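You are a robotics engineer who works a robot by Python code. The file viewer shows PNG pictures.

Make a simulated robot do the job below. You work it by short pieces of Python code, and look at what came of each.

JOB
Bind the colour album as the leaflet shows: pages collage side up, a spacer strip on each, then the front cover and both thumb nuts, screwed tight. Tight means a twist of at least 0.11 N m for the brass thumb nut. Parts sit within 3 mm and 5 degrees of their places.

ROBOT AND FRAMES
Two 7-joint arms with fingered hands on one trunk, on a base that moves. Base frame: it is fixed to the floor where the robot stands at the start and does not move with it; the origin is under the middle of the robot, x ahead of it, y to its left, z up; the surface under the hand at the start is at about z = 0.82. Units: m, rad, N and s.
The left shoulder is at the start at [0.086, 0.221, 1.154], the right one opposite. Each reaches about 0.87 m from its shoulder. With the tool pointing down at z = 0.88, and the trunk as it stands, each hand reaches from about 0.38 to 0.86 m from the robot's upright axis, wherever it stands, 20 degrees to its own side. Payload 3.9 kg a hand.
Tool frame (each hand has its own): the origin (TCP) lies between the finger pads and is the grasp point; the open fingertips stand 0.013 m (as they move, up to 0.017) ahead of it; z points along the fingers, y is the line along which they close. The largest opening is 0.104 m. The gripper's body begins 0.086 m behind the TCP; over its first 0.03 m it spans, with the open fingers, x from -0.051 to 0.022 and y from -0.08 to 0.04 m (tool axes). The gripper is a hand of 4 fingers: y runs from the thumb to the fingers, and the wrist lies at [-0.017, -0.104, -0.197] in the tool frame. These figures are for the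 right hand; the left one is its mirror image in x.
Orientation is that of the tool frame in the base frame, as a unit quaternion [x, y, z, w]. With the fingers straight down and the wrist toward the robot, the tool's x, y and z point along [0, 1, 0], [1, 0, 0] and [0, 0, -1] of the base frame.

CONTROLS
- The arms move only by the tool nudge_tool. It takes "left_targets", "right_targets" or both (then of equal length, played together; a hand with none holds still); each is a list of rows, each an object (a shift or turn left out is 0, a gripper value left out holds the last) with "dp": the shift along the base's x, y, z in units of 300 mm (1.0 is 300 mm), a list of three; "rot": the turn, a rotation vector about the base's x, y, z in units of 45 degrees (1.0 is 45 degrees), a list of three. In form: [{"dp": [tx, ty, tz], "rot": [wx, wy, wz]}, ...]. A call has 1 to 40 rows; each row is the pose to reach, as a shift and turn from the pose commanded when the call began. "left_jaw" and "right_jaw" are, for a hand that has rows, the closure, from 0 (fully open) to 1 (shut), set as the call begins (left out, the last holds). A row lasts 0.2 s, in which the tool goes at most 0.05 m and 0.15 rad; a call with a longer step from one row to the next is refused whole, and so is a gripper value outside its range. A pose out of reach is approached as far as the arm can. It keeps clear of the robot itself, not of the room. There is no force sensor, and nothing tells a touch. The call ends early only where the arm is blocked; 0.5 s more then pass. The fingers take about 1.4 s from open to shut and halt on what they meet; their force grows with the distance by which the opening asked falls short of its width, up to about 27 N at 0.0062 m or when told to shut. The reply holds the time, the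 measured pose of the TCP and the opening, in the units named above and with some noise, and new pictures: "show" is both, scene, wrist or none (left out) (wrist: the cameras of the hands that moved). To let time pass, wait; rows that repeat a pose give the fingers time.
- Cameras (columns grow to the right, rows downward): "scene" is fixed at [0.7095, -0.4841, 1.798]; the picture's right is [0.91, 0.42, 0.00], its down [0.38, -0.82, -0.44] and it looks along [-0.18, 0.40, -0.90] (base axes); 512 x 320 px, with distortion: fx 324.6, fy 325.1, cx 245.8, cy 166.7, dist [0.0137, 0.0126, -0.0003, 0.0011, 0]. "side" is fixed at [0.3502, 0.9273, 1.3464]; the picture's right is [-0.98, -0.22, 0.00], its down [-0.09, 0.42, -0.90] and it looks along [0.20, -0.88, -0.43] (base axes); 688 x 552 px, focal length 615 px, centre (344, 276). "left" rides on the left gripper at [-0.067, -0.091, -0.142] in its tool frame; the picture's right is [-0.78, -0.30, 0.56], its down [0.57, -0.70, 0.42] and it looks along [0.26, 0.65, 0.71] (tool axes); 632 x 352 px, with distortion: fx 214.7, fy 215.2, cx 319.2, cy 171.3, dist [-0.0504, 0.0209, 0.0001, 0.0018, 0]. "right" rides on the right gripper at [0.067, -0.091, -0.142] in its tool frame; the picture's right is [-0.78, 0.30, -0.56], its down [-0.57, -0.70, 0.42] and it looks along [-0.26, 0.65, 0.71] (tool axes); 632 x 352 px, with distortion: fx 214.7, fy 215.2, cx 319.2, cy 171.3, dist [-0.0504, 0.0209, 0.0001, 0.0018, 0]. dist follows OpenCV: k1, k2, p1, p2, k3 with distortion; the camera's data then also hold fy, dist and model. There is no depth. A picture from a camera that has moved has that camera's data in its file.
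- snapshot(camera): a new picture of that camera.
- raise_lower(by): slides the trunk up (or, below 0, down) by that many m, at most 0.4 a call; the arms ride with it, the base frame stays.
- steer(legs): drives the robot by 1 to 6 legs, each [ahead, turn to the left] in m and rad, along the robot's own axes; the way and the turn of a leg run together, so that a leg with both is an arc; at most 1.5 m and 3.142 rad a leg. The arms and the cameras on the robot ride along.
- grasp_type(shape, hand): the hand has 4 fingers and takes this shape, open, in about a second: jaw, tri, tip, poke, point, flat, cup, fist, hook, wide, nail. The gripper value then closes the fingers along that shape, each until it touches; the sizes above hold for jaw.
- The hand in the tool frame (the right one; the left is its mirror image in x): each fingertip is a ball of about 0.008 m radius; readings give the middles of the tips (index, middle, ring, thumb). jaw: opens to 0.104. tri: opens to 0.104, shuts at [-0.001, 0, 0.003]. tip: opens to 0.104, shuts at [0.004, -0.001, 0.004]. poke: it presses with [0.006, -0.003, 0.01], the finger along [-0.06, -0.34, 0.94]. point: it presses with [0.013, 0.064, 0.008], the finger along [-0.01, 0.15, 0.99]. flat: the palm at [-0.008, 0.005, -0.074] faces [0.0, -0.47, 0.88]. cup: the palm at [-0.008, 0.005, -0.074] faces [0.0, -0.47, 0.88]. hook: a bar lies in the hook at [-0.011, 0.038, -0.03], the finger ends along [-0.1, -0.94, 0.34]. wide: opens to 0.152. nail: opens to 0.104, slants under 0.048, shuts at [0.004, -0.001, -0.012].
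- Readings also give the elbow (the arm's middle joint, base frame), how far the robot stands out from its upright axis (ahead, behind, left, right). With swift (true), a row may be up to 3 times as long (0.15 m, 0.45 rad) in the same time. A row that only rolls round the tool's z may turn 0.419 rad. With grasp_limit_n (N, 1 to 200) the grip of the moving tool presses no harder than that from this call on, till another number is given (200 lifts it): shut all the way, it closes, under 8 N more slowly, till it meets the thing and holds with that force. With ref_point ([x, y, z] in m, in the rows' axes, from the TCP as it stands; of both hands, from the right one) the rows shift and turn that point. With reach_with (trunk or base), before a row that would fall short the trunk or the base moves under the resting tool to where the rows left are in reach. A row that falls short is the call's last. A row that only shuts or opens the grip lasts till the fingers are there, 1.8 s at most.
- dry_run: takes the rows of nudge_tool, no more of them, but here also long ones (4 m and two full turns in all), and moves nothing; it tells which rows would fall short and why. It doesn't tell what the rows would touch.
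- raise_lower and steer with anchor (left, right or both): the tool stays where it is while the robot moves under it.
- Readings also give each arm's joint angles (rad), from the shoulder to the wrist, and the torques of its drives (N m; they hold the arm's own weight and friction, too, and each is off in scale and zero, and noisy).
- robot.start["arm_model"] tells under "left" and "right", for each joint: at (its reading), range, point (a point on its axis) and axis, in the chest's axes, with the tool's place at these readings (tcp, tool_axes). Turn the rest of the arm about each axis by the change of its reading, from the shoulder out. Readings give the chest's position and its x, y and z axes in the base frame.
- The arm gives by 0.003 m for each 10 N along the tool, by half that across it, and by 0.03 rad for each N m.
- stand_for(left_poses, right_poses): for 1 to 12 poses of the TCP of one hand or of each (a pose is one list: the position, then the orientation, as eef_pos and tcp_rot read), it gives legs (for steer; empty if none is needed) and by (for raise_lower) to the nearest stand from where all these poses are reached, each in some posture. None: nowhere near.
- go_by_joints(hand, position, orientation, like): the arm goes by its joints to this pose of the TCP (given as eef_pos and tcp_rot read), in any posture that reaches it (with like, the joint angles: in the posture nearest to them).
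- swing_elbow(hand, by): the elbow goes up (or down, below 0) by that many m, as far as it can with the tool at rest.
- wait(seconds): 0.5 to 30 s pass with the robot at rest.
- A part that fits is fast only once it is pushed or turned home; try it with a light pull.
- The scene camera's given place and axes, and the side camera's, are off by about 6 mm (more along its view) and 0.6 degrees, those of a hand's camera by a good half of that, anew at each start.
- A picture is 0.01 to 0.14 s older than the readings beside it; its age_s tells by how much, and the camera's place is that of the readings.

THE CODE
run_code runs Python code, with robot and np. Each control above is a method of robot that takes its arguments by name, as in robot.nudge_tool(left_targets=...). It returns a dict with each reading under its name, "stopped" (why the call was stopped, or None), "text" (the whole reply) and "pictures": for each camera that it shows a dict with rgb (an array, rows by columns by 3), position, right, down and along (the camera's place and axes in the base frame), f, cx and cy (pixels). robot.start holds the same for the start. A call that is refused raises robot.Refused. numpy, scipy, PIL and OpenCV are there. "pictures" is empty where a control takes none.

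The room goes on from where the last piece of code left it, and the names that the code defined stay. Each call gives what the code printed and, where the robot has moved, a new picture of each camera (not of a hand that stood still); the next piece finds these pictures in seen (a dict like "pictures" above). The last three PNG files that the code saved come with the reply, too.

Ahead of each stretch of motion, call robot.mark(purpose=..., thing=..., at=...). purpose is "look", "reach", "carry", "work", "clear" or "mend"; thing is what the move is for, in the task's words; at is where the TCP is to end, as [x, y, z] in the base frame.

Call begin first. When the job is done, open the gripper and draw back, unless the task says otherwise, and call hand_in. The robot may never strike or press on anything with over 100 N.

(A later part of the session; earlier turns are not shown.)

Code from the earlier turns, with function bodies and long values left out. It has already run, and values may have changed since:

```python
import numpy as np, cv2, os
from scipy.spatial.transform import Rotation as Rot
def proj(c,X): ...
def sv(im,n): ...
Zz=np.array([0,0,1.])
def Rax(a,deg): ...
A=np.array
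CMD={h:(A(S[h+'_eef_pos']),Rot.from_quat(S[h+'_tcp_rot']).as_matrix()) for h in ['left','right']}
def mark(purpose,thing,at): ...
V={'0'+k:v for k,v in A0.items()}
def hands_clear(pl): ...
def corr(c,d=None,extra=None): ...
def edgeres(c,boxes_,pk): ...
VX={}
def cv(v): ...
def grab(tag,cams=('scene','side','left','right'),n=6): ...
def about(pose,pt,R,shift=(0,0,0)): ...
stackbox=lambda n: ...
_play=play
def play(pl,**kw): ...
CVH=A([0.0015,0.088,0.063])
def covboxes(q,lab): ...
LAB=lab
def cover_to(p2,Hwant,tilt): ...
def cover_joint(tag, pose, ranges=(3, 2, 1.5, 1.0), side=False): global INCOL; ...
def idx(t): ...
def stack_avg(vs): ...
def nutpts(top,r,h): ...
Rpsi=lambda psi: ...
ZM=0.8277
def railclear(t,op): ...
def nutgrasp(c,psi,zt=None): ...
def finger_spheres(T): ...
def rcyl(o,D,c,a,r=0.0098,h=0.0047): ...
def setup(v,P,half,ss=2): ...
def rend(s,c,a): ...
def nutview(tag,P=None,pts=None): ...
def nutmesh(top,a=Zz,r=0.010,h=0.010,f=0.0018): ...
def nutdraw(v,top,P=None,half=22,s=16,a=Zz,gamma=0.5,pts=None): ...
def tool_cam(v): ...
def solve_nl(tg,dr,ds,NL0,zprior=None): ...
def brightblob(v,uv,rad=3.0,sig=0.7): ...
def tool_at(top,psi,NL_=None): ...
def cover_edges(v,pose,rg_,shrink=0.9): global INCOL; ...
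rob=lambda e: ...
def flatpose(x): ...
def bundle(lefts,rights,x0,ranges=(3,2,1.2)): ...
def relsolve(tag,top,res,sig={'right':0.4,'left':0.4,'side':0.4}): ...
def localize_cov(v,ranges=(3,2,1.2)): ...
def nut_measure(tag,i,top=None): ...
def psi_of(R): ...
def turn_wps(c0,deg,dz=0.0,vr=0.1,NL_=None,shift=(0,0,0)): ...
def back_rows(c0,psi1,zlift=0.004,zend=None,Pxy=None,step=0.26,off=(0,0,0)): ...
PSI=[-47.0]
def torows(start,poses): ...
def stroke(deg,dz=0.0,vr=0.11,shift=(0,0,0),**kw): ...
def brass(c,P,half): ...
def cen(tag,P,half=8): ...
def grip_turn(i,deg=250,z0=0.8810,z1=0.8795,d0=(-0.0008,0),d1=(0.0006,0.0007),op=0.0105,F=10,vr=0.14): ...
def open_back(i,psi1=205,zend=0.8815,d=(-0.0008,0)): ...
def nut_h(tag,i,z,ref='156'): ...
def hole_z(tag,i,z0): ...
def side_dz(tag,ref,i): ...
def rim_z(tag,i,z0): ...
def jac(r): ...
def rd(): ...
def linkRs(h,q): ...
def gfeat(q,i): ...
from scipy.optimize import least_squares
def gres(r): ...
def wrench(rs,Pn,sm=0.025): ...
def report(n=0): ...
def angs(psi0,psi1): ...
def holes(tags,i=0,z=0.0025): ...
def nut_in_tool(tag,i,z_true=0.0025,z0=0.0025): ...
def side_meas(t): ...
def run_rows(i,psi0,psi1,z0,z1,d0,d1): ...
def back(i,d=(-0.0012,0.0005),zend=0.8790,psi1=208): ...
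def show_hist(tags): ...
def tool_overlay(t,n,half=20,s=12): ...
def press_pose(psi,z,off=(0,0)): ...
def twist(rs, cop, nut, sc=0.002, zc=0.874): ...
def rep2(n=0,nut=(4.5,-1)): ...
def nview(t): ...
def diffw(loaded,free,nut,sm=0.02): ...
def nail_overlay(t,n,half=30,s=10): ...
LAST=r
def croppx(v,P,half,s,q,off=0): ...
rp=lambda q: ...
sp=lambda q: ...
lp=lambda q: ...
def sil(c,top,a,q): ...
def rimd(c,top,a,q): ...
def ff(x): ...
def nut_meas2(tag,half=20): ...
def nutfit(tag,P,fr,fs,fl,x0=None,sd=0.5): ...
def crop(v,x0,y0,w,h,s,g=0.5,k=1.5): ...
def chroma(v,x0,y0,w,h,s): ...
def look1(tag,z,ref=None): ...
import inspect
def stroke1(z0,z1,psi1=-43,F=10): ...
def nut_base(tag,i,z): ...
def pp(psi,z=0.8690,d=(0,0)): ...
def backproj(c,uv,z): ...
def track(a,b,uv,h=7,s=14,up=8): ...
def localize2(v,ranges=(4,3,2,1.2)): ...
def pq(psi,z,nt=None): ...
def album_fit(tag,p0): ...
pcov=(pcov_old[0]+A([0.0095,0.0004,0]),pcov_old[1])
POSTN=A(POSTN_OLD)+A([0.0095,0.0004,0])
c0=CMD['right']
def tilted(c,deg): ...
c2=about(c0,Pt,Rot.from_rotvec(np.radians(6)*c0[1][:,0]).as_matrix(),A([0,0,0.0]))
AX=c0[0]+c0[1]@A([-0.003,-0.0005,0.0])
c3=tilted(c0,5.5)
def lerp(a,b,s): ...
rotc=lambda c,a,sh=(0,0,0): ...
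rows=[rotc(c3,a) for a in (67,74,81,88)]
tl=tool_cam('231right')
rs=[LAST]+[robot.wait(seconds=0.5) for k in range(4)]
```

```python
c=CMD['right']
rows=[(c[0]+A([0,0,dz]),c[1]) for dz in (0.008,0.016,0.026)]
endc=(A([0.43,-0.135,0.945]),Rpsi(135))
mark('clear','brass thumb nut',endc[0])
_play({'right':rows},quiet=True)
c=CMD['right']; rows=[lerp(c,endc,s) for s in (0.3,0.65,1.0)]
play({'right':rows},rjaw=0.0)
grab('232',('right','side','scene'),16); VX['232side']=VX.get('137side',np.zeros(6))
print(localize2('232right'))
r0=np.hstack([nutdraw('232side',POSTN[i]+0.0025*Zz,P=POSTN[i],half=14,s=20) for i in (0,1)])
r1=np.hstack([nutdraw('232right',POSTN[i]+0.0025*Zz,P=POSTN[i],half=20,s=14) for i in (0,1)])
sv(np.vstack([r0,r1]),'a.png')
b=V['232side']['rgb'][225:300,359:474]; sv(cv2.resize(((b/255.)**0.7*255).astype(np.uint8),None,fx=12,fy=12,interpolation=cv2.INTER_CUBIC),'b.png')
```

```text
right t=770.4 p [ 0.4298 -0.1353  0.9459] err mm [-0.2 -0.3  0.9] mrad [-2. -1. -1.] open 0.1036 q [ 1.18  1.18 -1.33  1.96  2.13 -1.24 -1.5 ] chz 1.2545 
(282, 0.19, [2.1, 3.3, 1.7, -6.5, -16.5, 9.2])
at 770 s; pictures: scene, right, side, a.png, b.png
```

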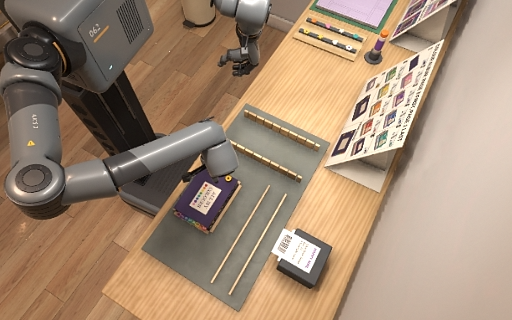

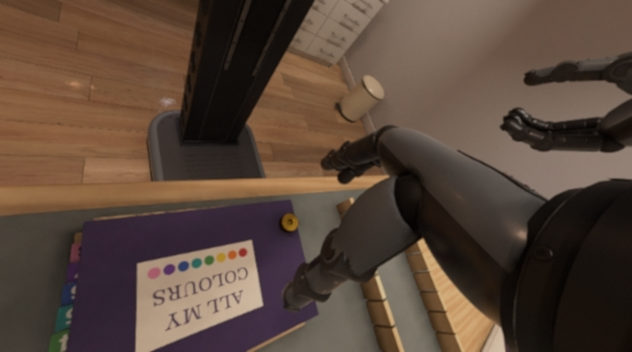

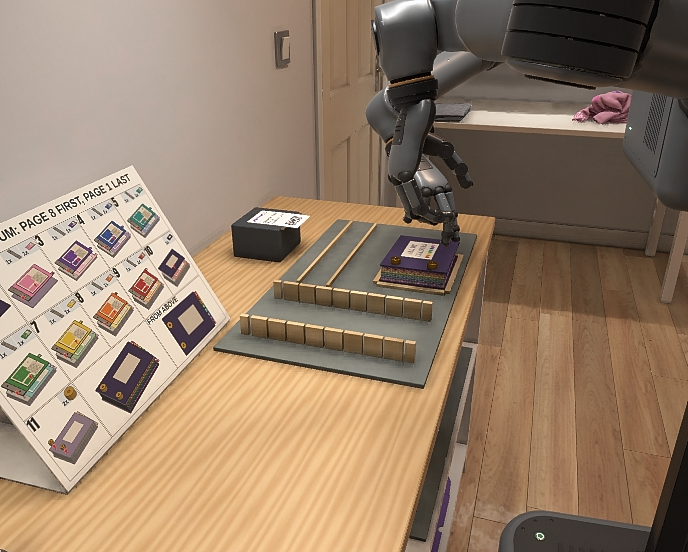

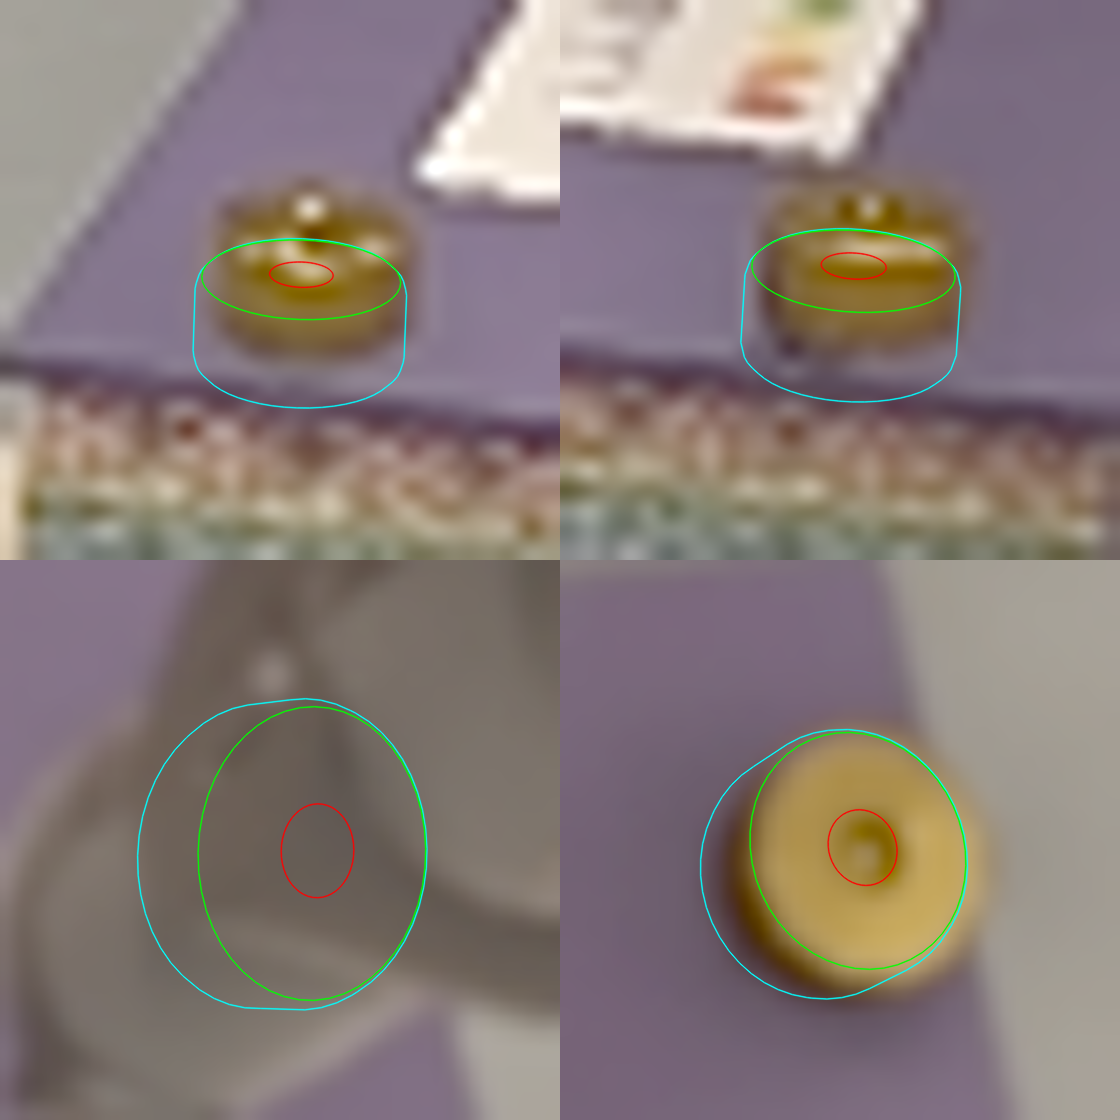

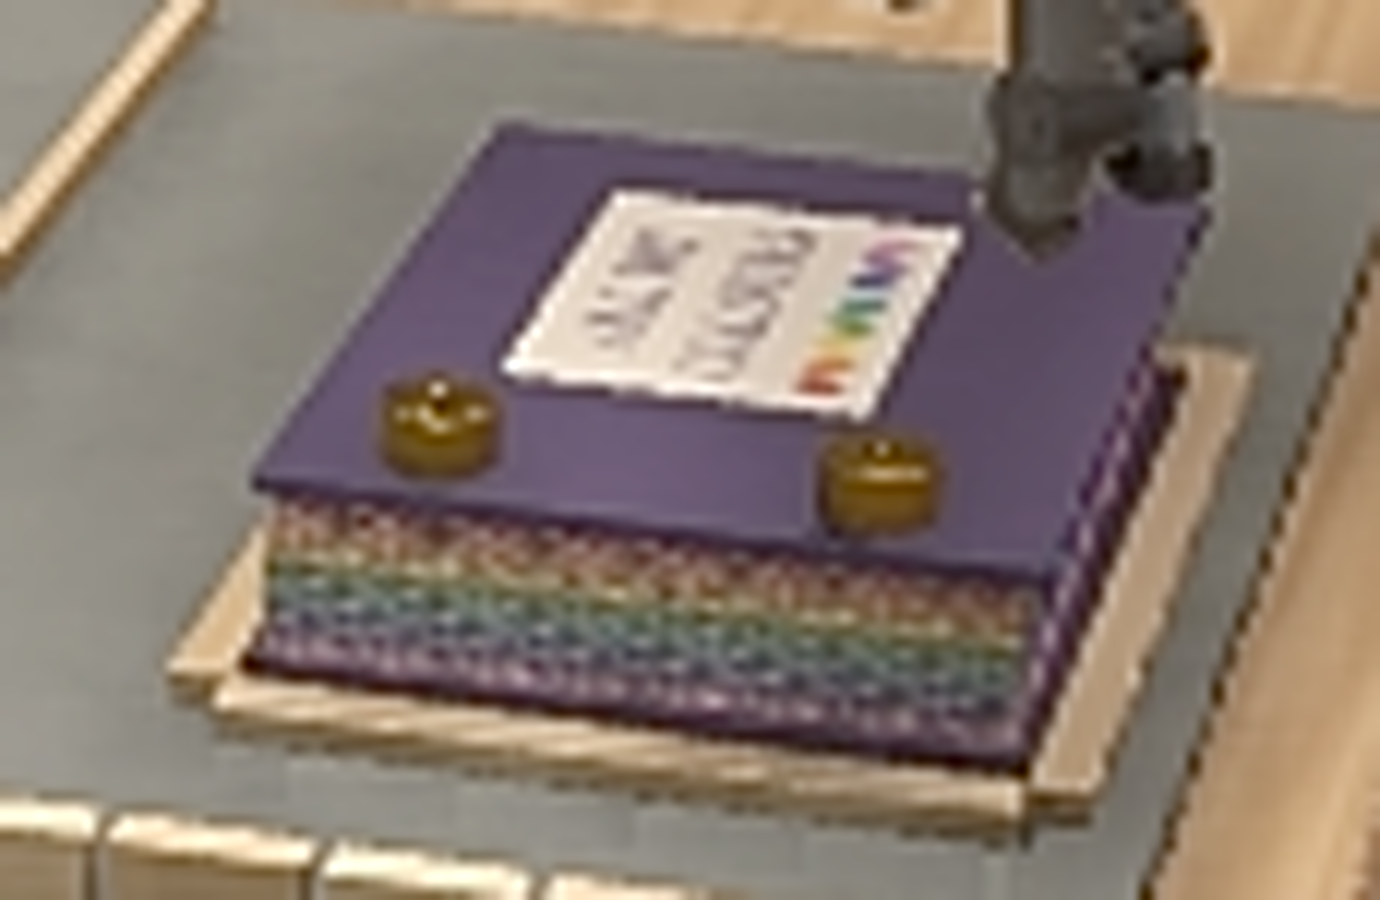

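```python
def crop(t,x0=365,x1=475,y0=228,y1=298,s=8):
    b=V[t+'side']['rgb'][y0:y1,x0:x1]; im=cv2.resize(((b/255.)**0.65*255).astype(np.uint8),None,fx=s,fy=s,interpolation=cv2.INTER_CUBIC).copy(); cv2.putText(im,t,(5,30),0,1,(255,255,255),2); return im
sv(np.vstack([np.hstack([crop(a),crop(b)]) for a,b in (('226','229'),('230','231'),('232','223'))]),'a.png')
grab('233',('right','side','scene','left'),24)
im=V['233right']['rgb'][150:352,20:380]; sv(cv2.resize(((im/255.)**0.65*255).astype(np.uint8),None,fx=5,fy=5,interpolation=cv2.INTER_CUBIC),'b.png')
im=V['233left']['rgb'][0:200,400:632]; sv(cv2.resize(((im/255.)**0.65*255).astype(np.uint8),None,fx=7,fy=7,interpolation=cv2.INTER_CUBIC),'c.png')
```

```text
at 770 s; pictures: a.png, b.png, c.png
```

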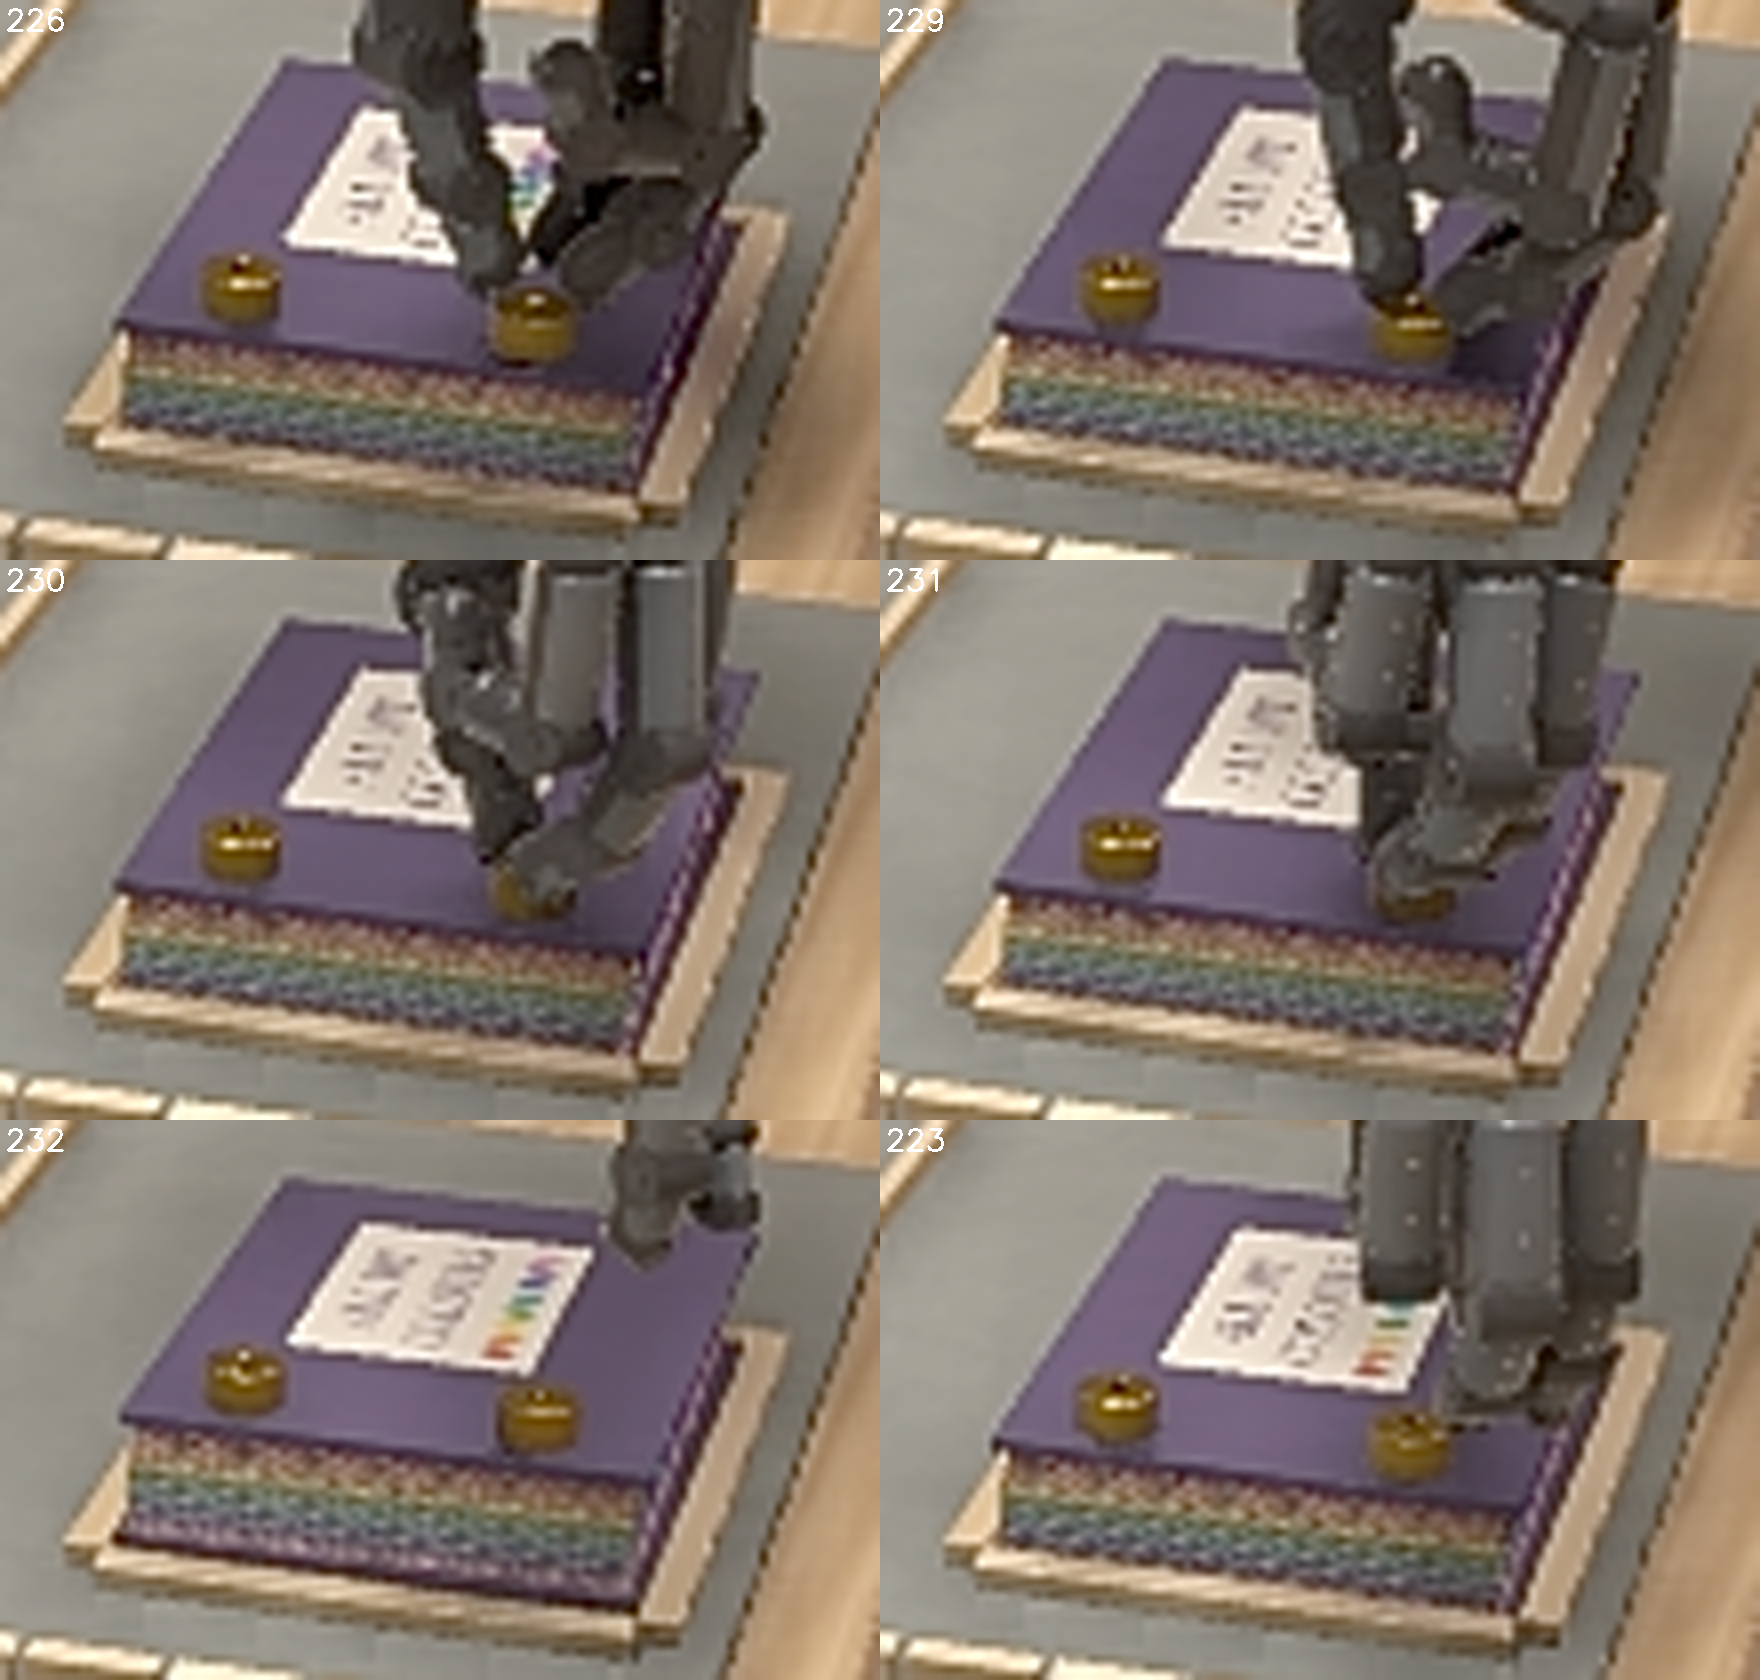

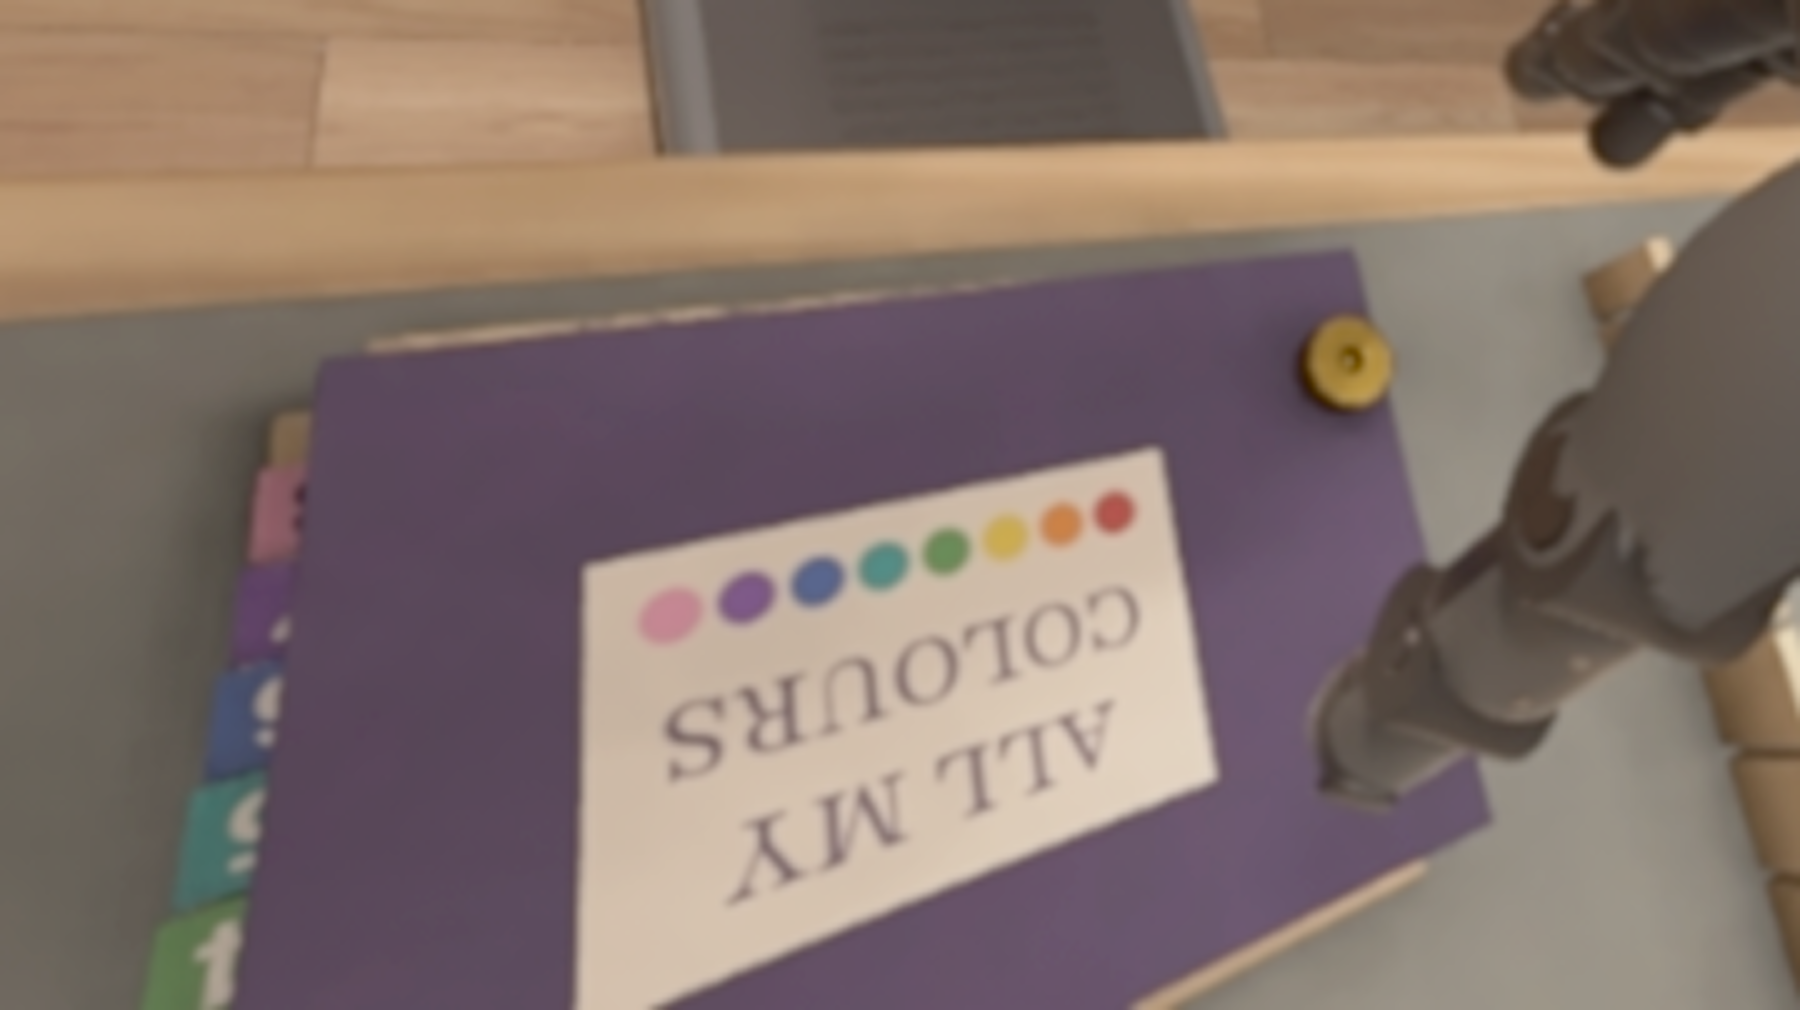

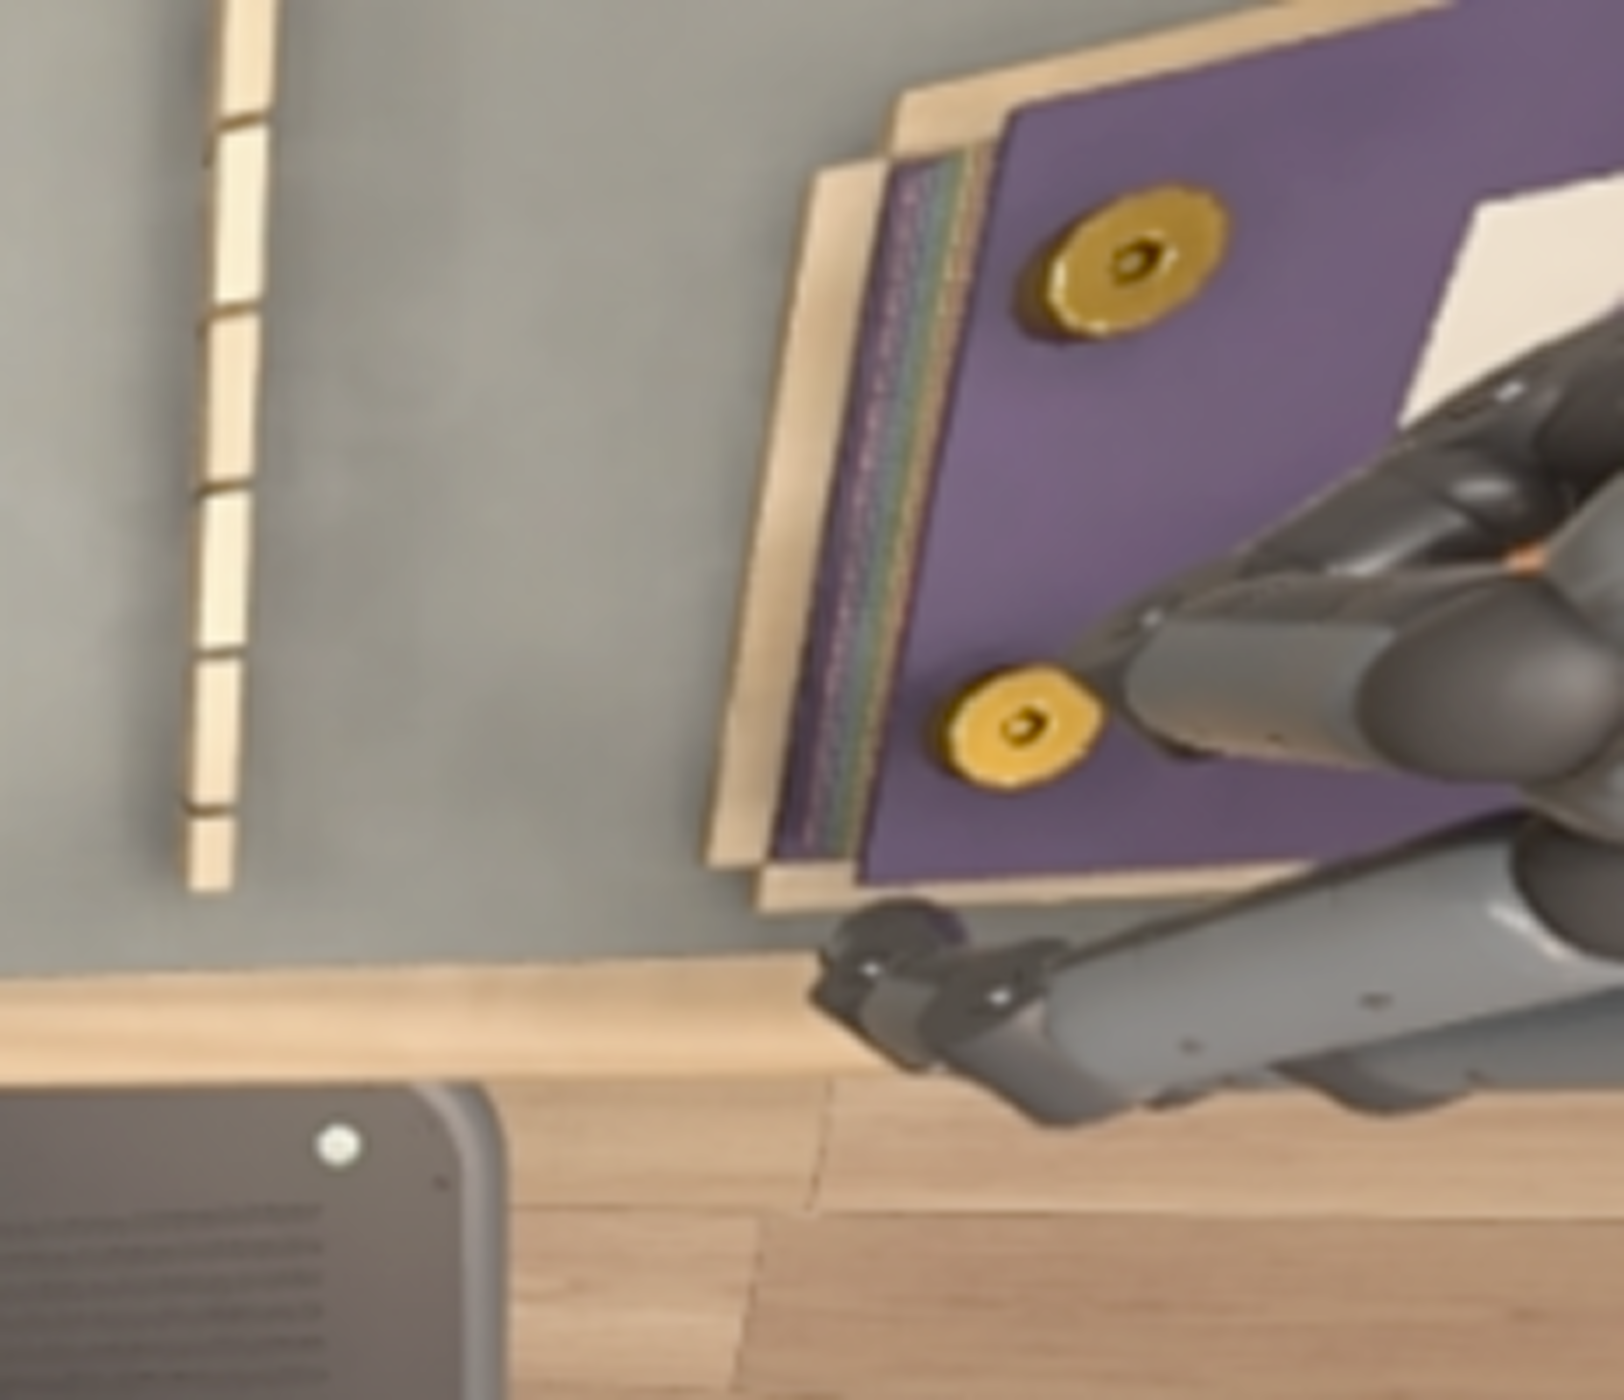

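```python
print(CVH)
fore=pcov[0]-pcov[1][:,1]*CVH[1]; fore[2]=ZM
Rt=Rot.from_rotvec(np.radians(2.0)*pcov[1][:,2]).as_matrix()
p1=(fore+Rt@(pcov[0]-fore)+A([-0.001,0.0012,0]),Rt@pcov[1]); print('spine z',(p1[0]+p1[1][:,1]*CVH[1]).round(4))
def fit_multi(vs,p0):
    pose=p0
    for v in vs: V[v]['occ']={'stack':stackbox(9)}
    base={v:(VX.get('137side',np.zeros(6)) if 'side' in v else np.zeros(6)) for v in vs}
    for v in vs: VX[v]=base[v].copy()
    for rg_ in (4,3,2,1.2):
        Es={v:cover_edges(v,pose,rg_ if 'side' not in v else min(rg_,2)) for v in vs}
        mk=lambda x:(p0[0]+x[:3],Rot.from_rotvec(x[3:6]).as_matrix()@p0[1])
        def f(x):
            out=[x[:6]/A([0.01,0.01,0.01,0.05,0.05,0.05])]
            for k,v in enumerate(vs):
                d=x[6+6*k:12+6*k]; c=corr(V[v],None,base[v]+d)
                out+=[rob(edgeres(c,covboxes(mk(x),LAB),Es[v])/(0.3*max(1,rg_/1.5)))*0.6,d/(A([0.0007]*3+[0.002]*3) if 'side' not in v else A([0.0003]*3+[0.0003]*3))]
            return np.concatenate(out)
        x=least_squares(f,np.zeros(6+6*len(vs)),x_scale=0.001).x; pose=mk(x)
        for k,v in enumerate(vs): VX[v]=base[v]+x[6+6*k:12+6*k]
    return pose,x,{v:len(Es[v][0]) if isinstance(Es[v],tuple) else None for v in vs}
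def corners(pose):
    return A([pose[0]-CVH[0]*pose[1][:,0]+a*CVH[1]*pose[1][:,1]+b*CVH[2]*pose[1][:,2] for a,b in ((1,-1),(1,1),(-1,1),(-1,-1))])
pz,x,_=fit_multi(['233right','233left','233side'],p1)
print((x*1e3).round(1)); print((corners(pz)*1e3).round(1)); print((corners(pcov)*1e3).round(1))
ims=[]
for v,box,s in (('233right',(20,150,380,352),4),('233left',(450,0,632,150),5)):
    c=cv(v); im=cv2.resize(((c['rgb'][box[1]:box[3],box[0]:box[2]]/255.)**0.65*255).astype(np.uint8),None,fx=s,fy=s,interpolation=cv2.INTER_CUBIC).copy()
    K=corners(pz); pts=np.vstack([K[i]+(K[(i+1)%4]-K[i])*np.linspace(0,1,30)[:,None] for i in range(4)])
    for q in proj(c,pts): cv2.circle(im,(int((q[0]-box[0]+0.5)*s),int((q[1]-box[1]+0.5)*s)),2,(0,255,0),-1)
    sv(im,'a.png' if 'right' in v else 'b.png')
```

```text
[0.0015 0.088  0.063 ]
spine z [ 0.454  -0.1143  0.8673]
[-1.   1.4 -0.3  1.  -5.2  3.6  0.4  0.3 -1.  -0.3 -0.8 -0.2  0.1  0.6  0.2 -0.7 -0.5  2.2 -0.   0.2  0.  -0.2 -0.   0. ]
[[ 390.  -107.1  868.4]
 [ 515.4 -118.8  869. ]
 [ 499.2 -293.9  862.6]
 [ 373.7 -282.2  862. ]]
[[ 392.4 -108.2  862.7]
 [ 517.8 -120.3  862.7]
 [ 500.9 -295.5  862.7]
 [ 375.5 -283.4  862.7]]
at 770 s; pictures: a.png, b.png
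```

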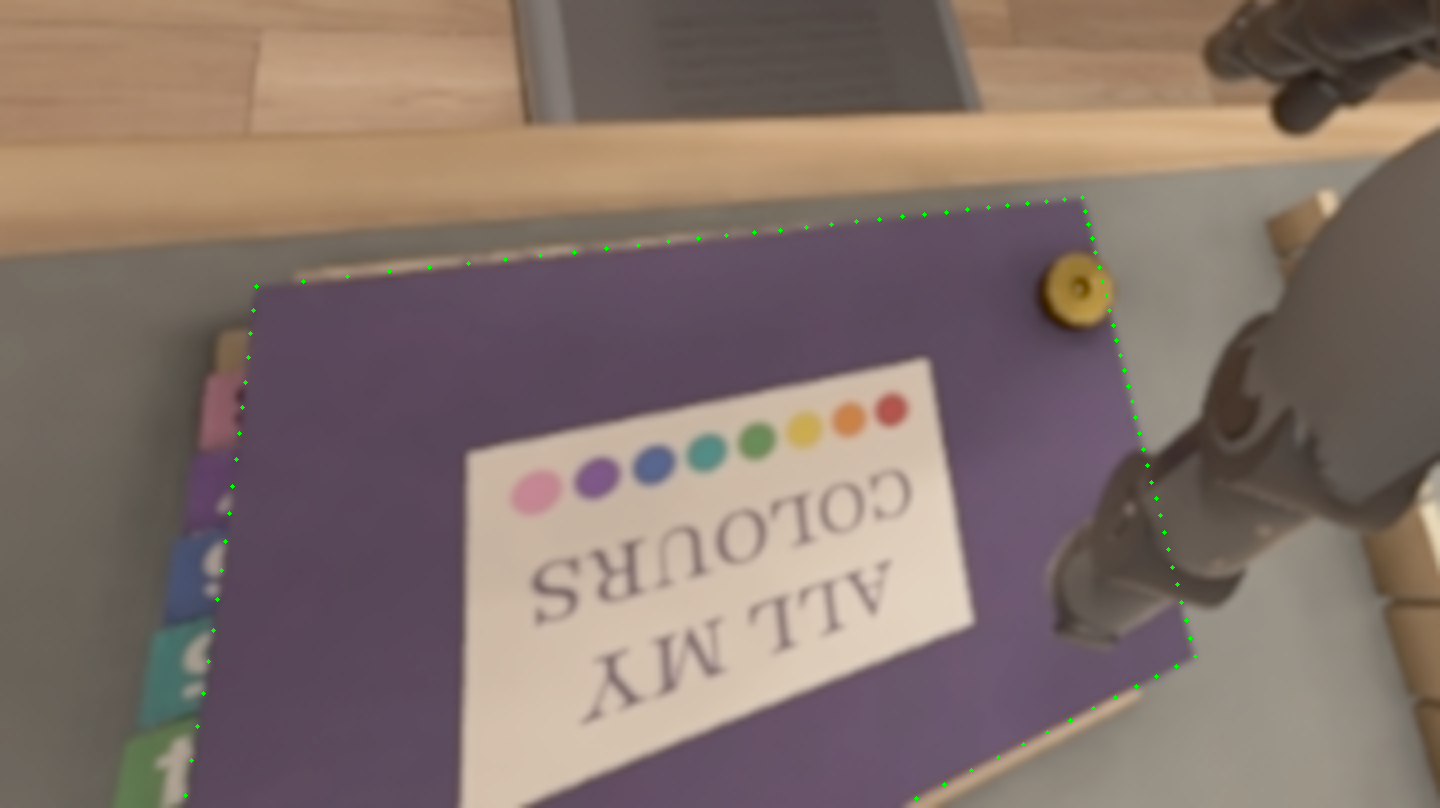

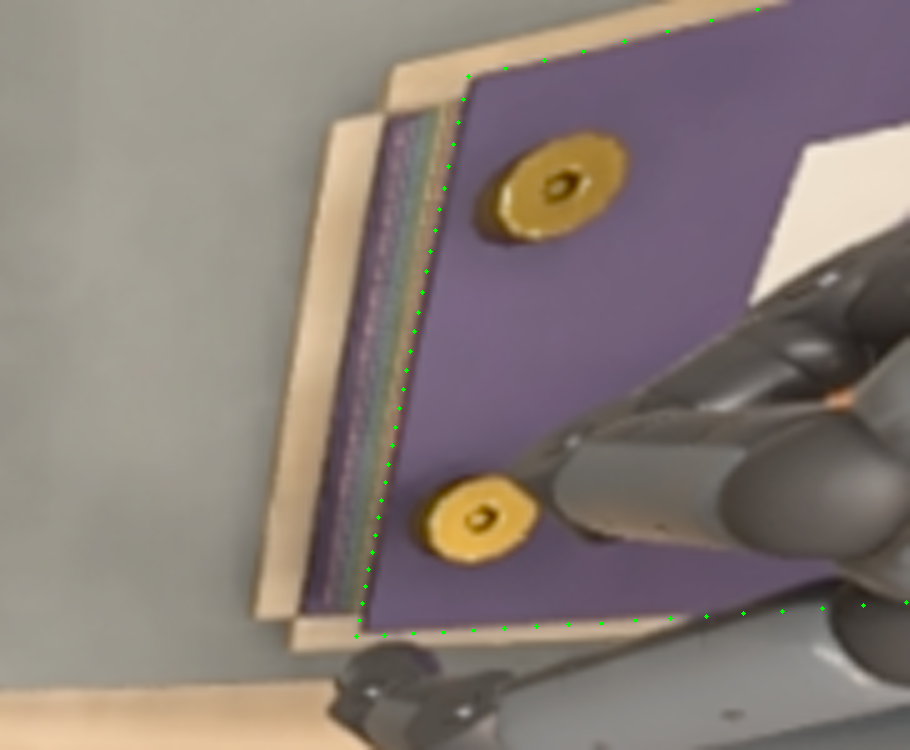

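```python
K=corners(pz); E0=(K[0]+K[1])/2; ey=K[0]-K[3]; ey[2]=0; ey/=np.linalg.norm(ey); psi=np.degrees(np.arctan2(ey[1],ey[0])); print(E0,psi)
R0=Rpsi(psi); Rn=Rot.from_rotvec(np.radians(12)*R0[:,0]).as_matrix()@R0
tp=A(LAST['right_fingertips']); tm=(tp[0]+tp[1])/2; print(tp)
def at(gap,dz): return (E0+ey*(0.008+gap)+dz*Zz-Rn@tm,Rn)
pre=at(0.005,0.0005); print('tips',[(pre[0]+Rn@q).round(4) for q in tp])
assert (pre[0]+Rn@tp[3])[2]>0.885
c=CMD['right']; up=at(0.006,0.028)
rows=[lerp(c,up,s) for s in np.linspace(0,1,8)[1:]]+[at(0.0055,0.012),pre]
push=[at(g,dz) for g,dz in ((0.002,0),(-0.0005,-0.001),(-0.003,-0.0025))]
print(robot.dry_run(right_targets=torows(CMD['right'],rows+push))['text'])
print('lowest tip on the way',[round(min((p+R@q)[2] for q in tp),3) for p,R in rows])
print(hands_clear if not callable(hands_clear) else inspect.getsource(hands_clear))
```

```text
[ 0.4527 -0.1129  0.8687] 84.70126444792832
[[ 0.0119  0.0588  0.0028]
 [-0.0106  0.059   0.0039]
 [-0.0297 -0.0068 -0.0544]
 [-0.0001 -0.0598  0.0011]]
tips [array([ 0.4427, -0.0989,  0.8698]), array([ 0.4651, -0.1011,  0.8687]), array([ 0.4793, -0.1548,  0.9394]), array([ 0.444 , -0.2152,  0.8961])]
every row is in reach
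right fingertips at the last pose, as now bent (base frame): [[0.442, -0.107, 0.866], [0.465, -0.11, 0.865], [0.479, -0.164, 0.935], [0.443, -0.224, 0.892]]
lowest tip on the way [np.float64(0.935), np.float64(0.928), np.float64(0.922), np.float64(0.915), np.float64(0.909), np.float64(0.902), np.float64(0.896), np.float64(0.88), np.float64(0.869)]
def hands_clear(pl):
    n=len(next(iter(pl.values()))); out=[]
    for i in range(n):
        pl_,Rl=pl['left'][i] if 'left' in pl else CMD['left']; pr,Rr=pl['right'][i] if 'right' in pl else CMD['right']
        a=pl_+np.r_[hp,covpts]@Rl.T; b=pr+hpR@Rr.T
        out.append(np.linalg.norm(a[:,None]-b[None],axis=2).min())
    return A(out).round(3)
at 770 s; pictures: scene, side
```

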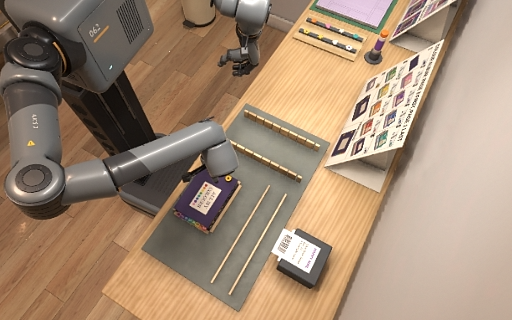

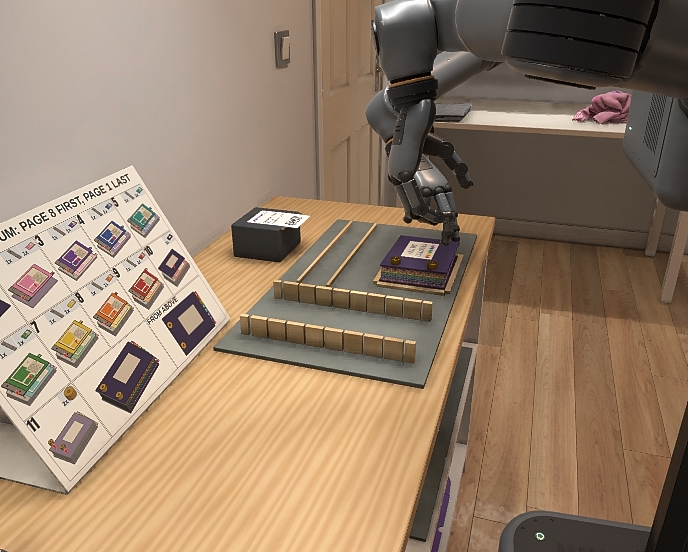

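```python
print(hands_clear({'right':rows}).min())
mark('mend','colour album',push[-1][0])
play({'right':rows})
grab('234',('right','side','left'),8)
play({'right':push})
grab('235',('right','side','left'),12); report(0)
def cropl(t,s=5):
    im=cv2.resize(((V[t+'left']['rgb'][0:150,456:632]/255.)**0.65*255).astype(np.uint8),None,fx=s,fy=s,interpolation=cv2.INTER_CUBIC).copy(); return im
sv(np.vstack([np.hstack([crop('234'),crop('235')]),np.hstack([cropl('234'),cropl('235')])]),'a.png')
```

```text
0.169
right t=772.7 p [ 0.449  -0.1564  0.8841] err mm [-0.3  0.3 -0.6] mrad [ 5.  2. -2.] open 0.1036 q [ 1.13  1.29 -1.54  2.14  1.51 -0.74 -0.46] chz 1.2566 
right t=773.7 p [ 0.4488 -0.1641  0.8819] err mm [0.3 0.6 0.2] mrad [ 5.  2. -0.] open 0.1037 q [ 1.12  1.3  -1.54  2.14  1.52 -0.73 -0.48] chz 1.2566 
773.7 z 0.8819 op 103.7 [[11.9, 58.8, 2.8], [-11.5, 59.6, 4.8], [-0.1, -59.8, 1.1]] F [ 0.3 -0.6  0.2] Mz 0.006
at 774 s; pictures: scene, right, side, a.png
```

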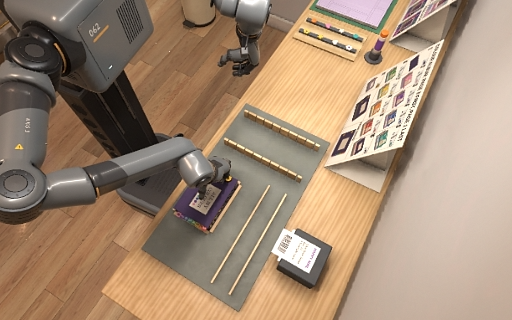

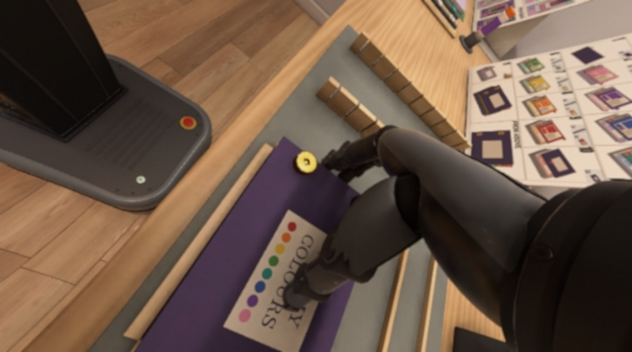

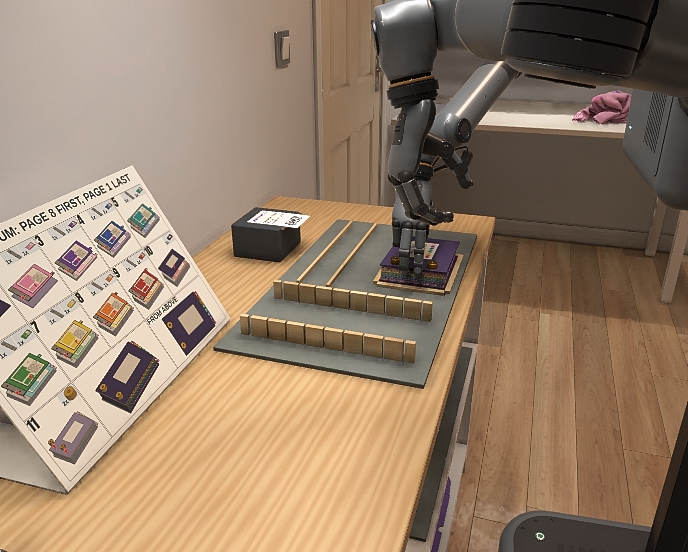

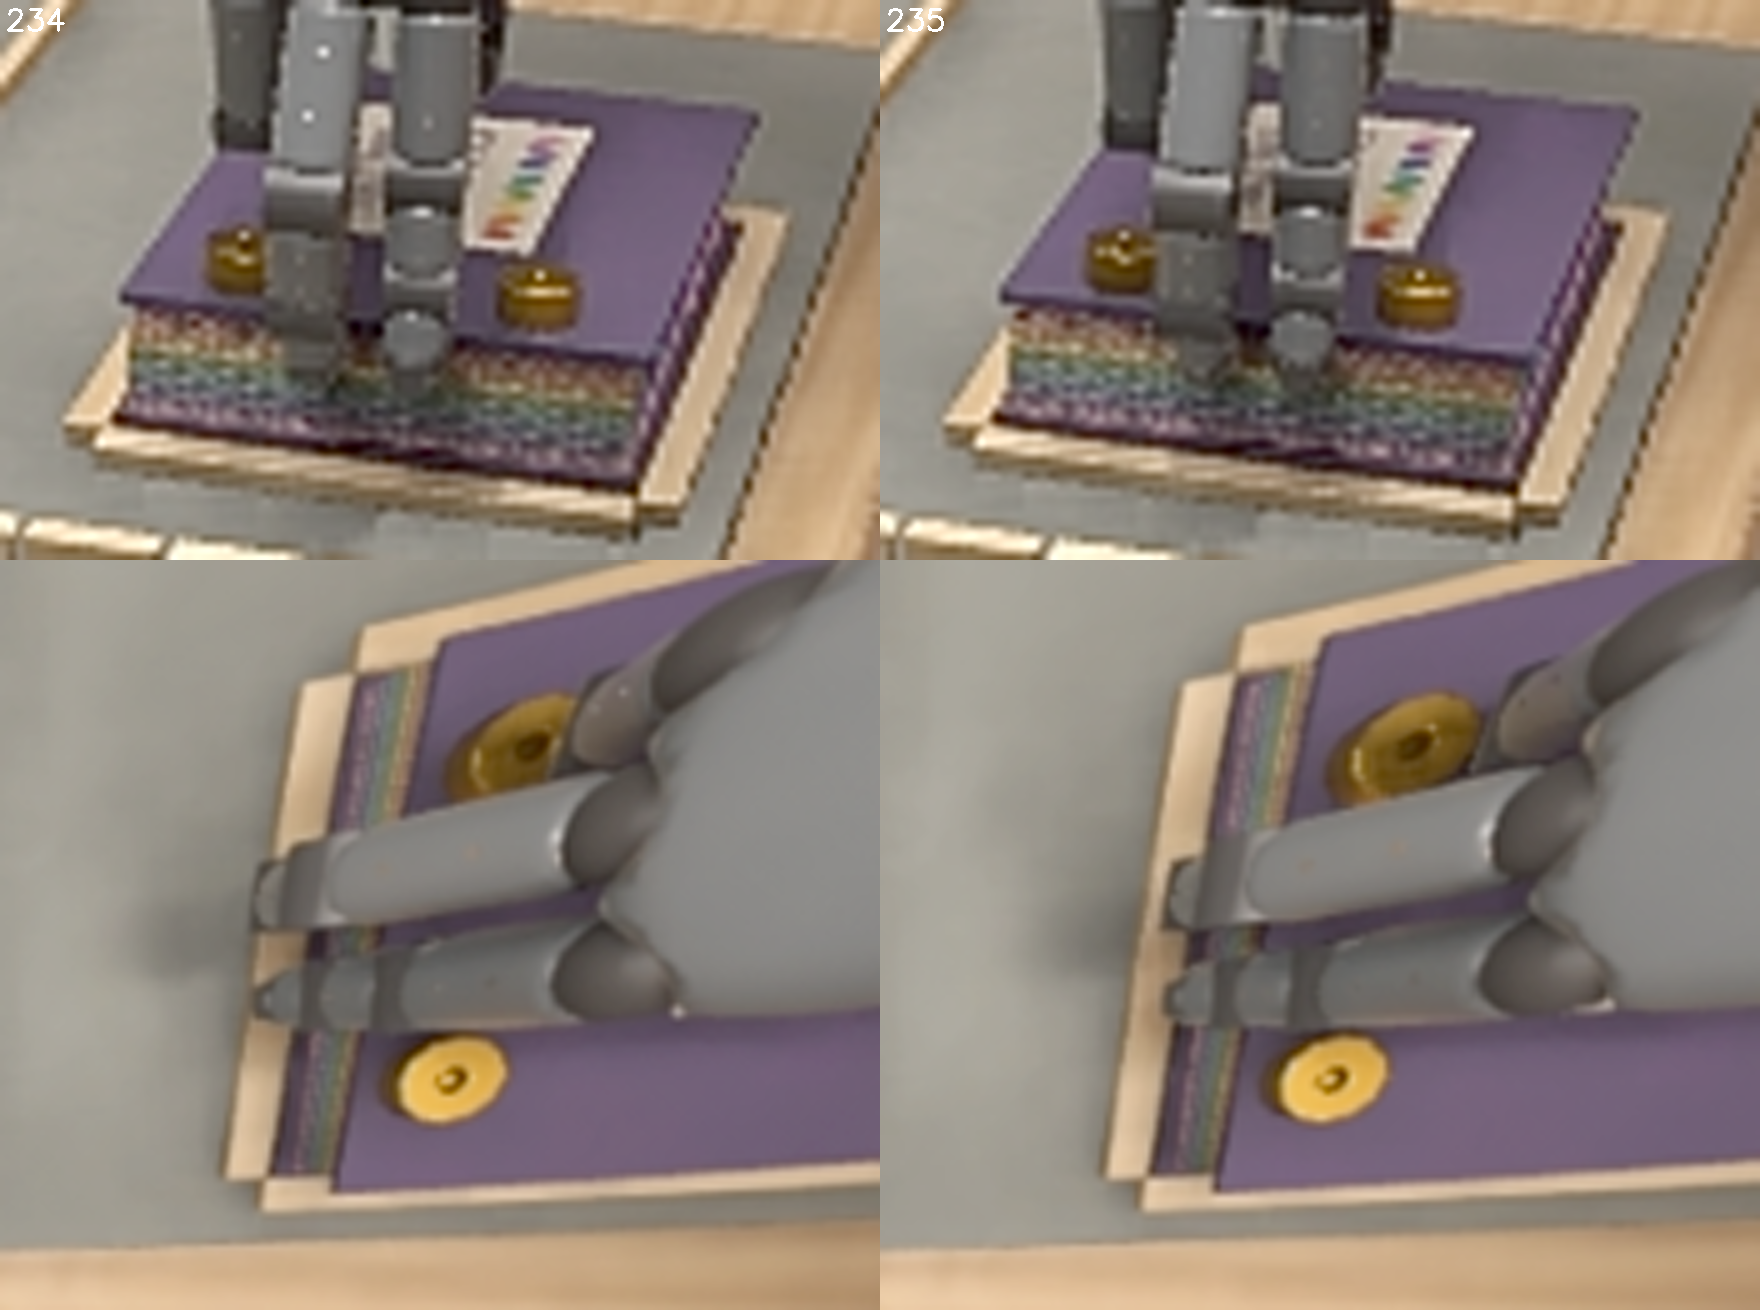

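```python
push2=[at(-0.0043,-0.003),at(-0.0056,-0.004)]
mark('mend','colour album',push2[-1][0])
play({'right':push2})
grab('236',('right','side','left'),12); report(0)
sv(np.vstack([np.hstack([crop('235'),crop('236')]),np.hstack([cropl('235'),cropl('236')])]),'a.png')
```

```text
right t=774.5 p [ 0.4485 -0.1667  0.8787] err mm [ 0.2  0.6 -1.5] mrad [ 3.  2. -0.] open 0.104 q [ 1.11  1.31 -1.54  2.14  1.53 -0.73 -0.49] chz 1.2566 
774.5 z 0.8787 op 104.0 [[12.1, 60.3, 1.8], [-11.5, 59.6, 4.8], [-0.1, -59.8, 1.1]] F [-0.  -0.8  0.1] Mz 0.001
at 774 s; pictures: scene, side, a.png
```

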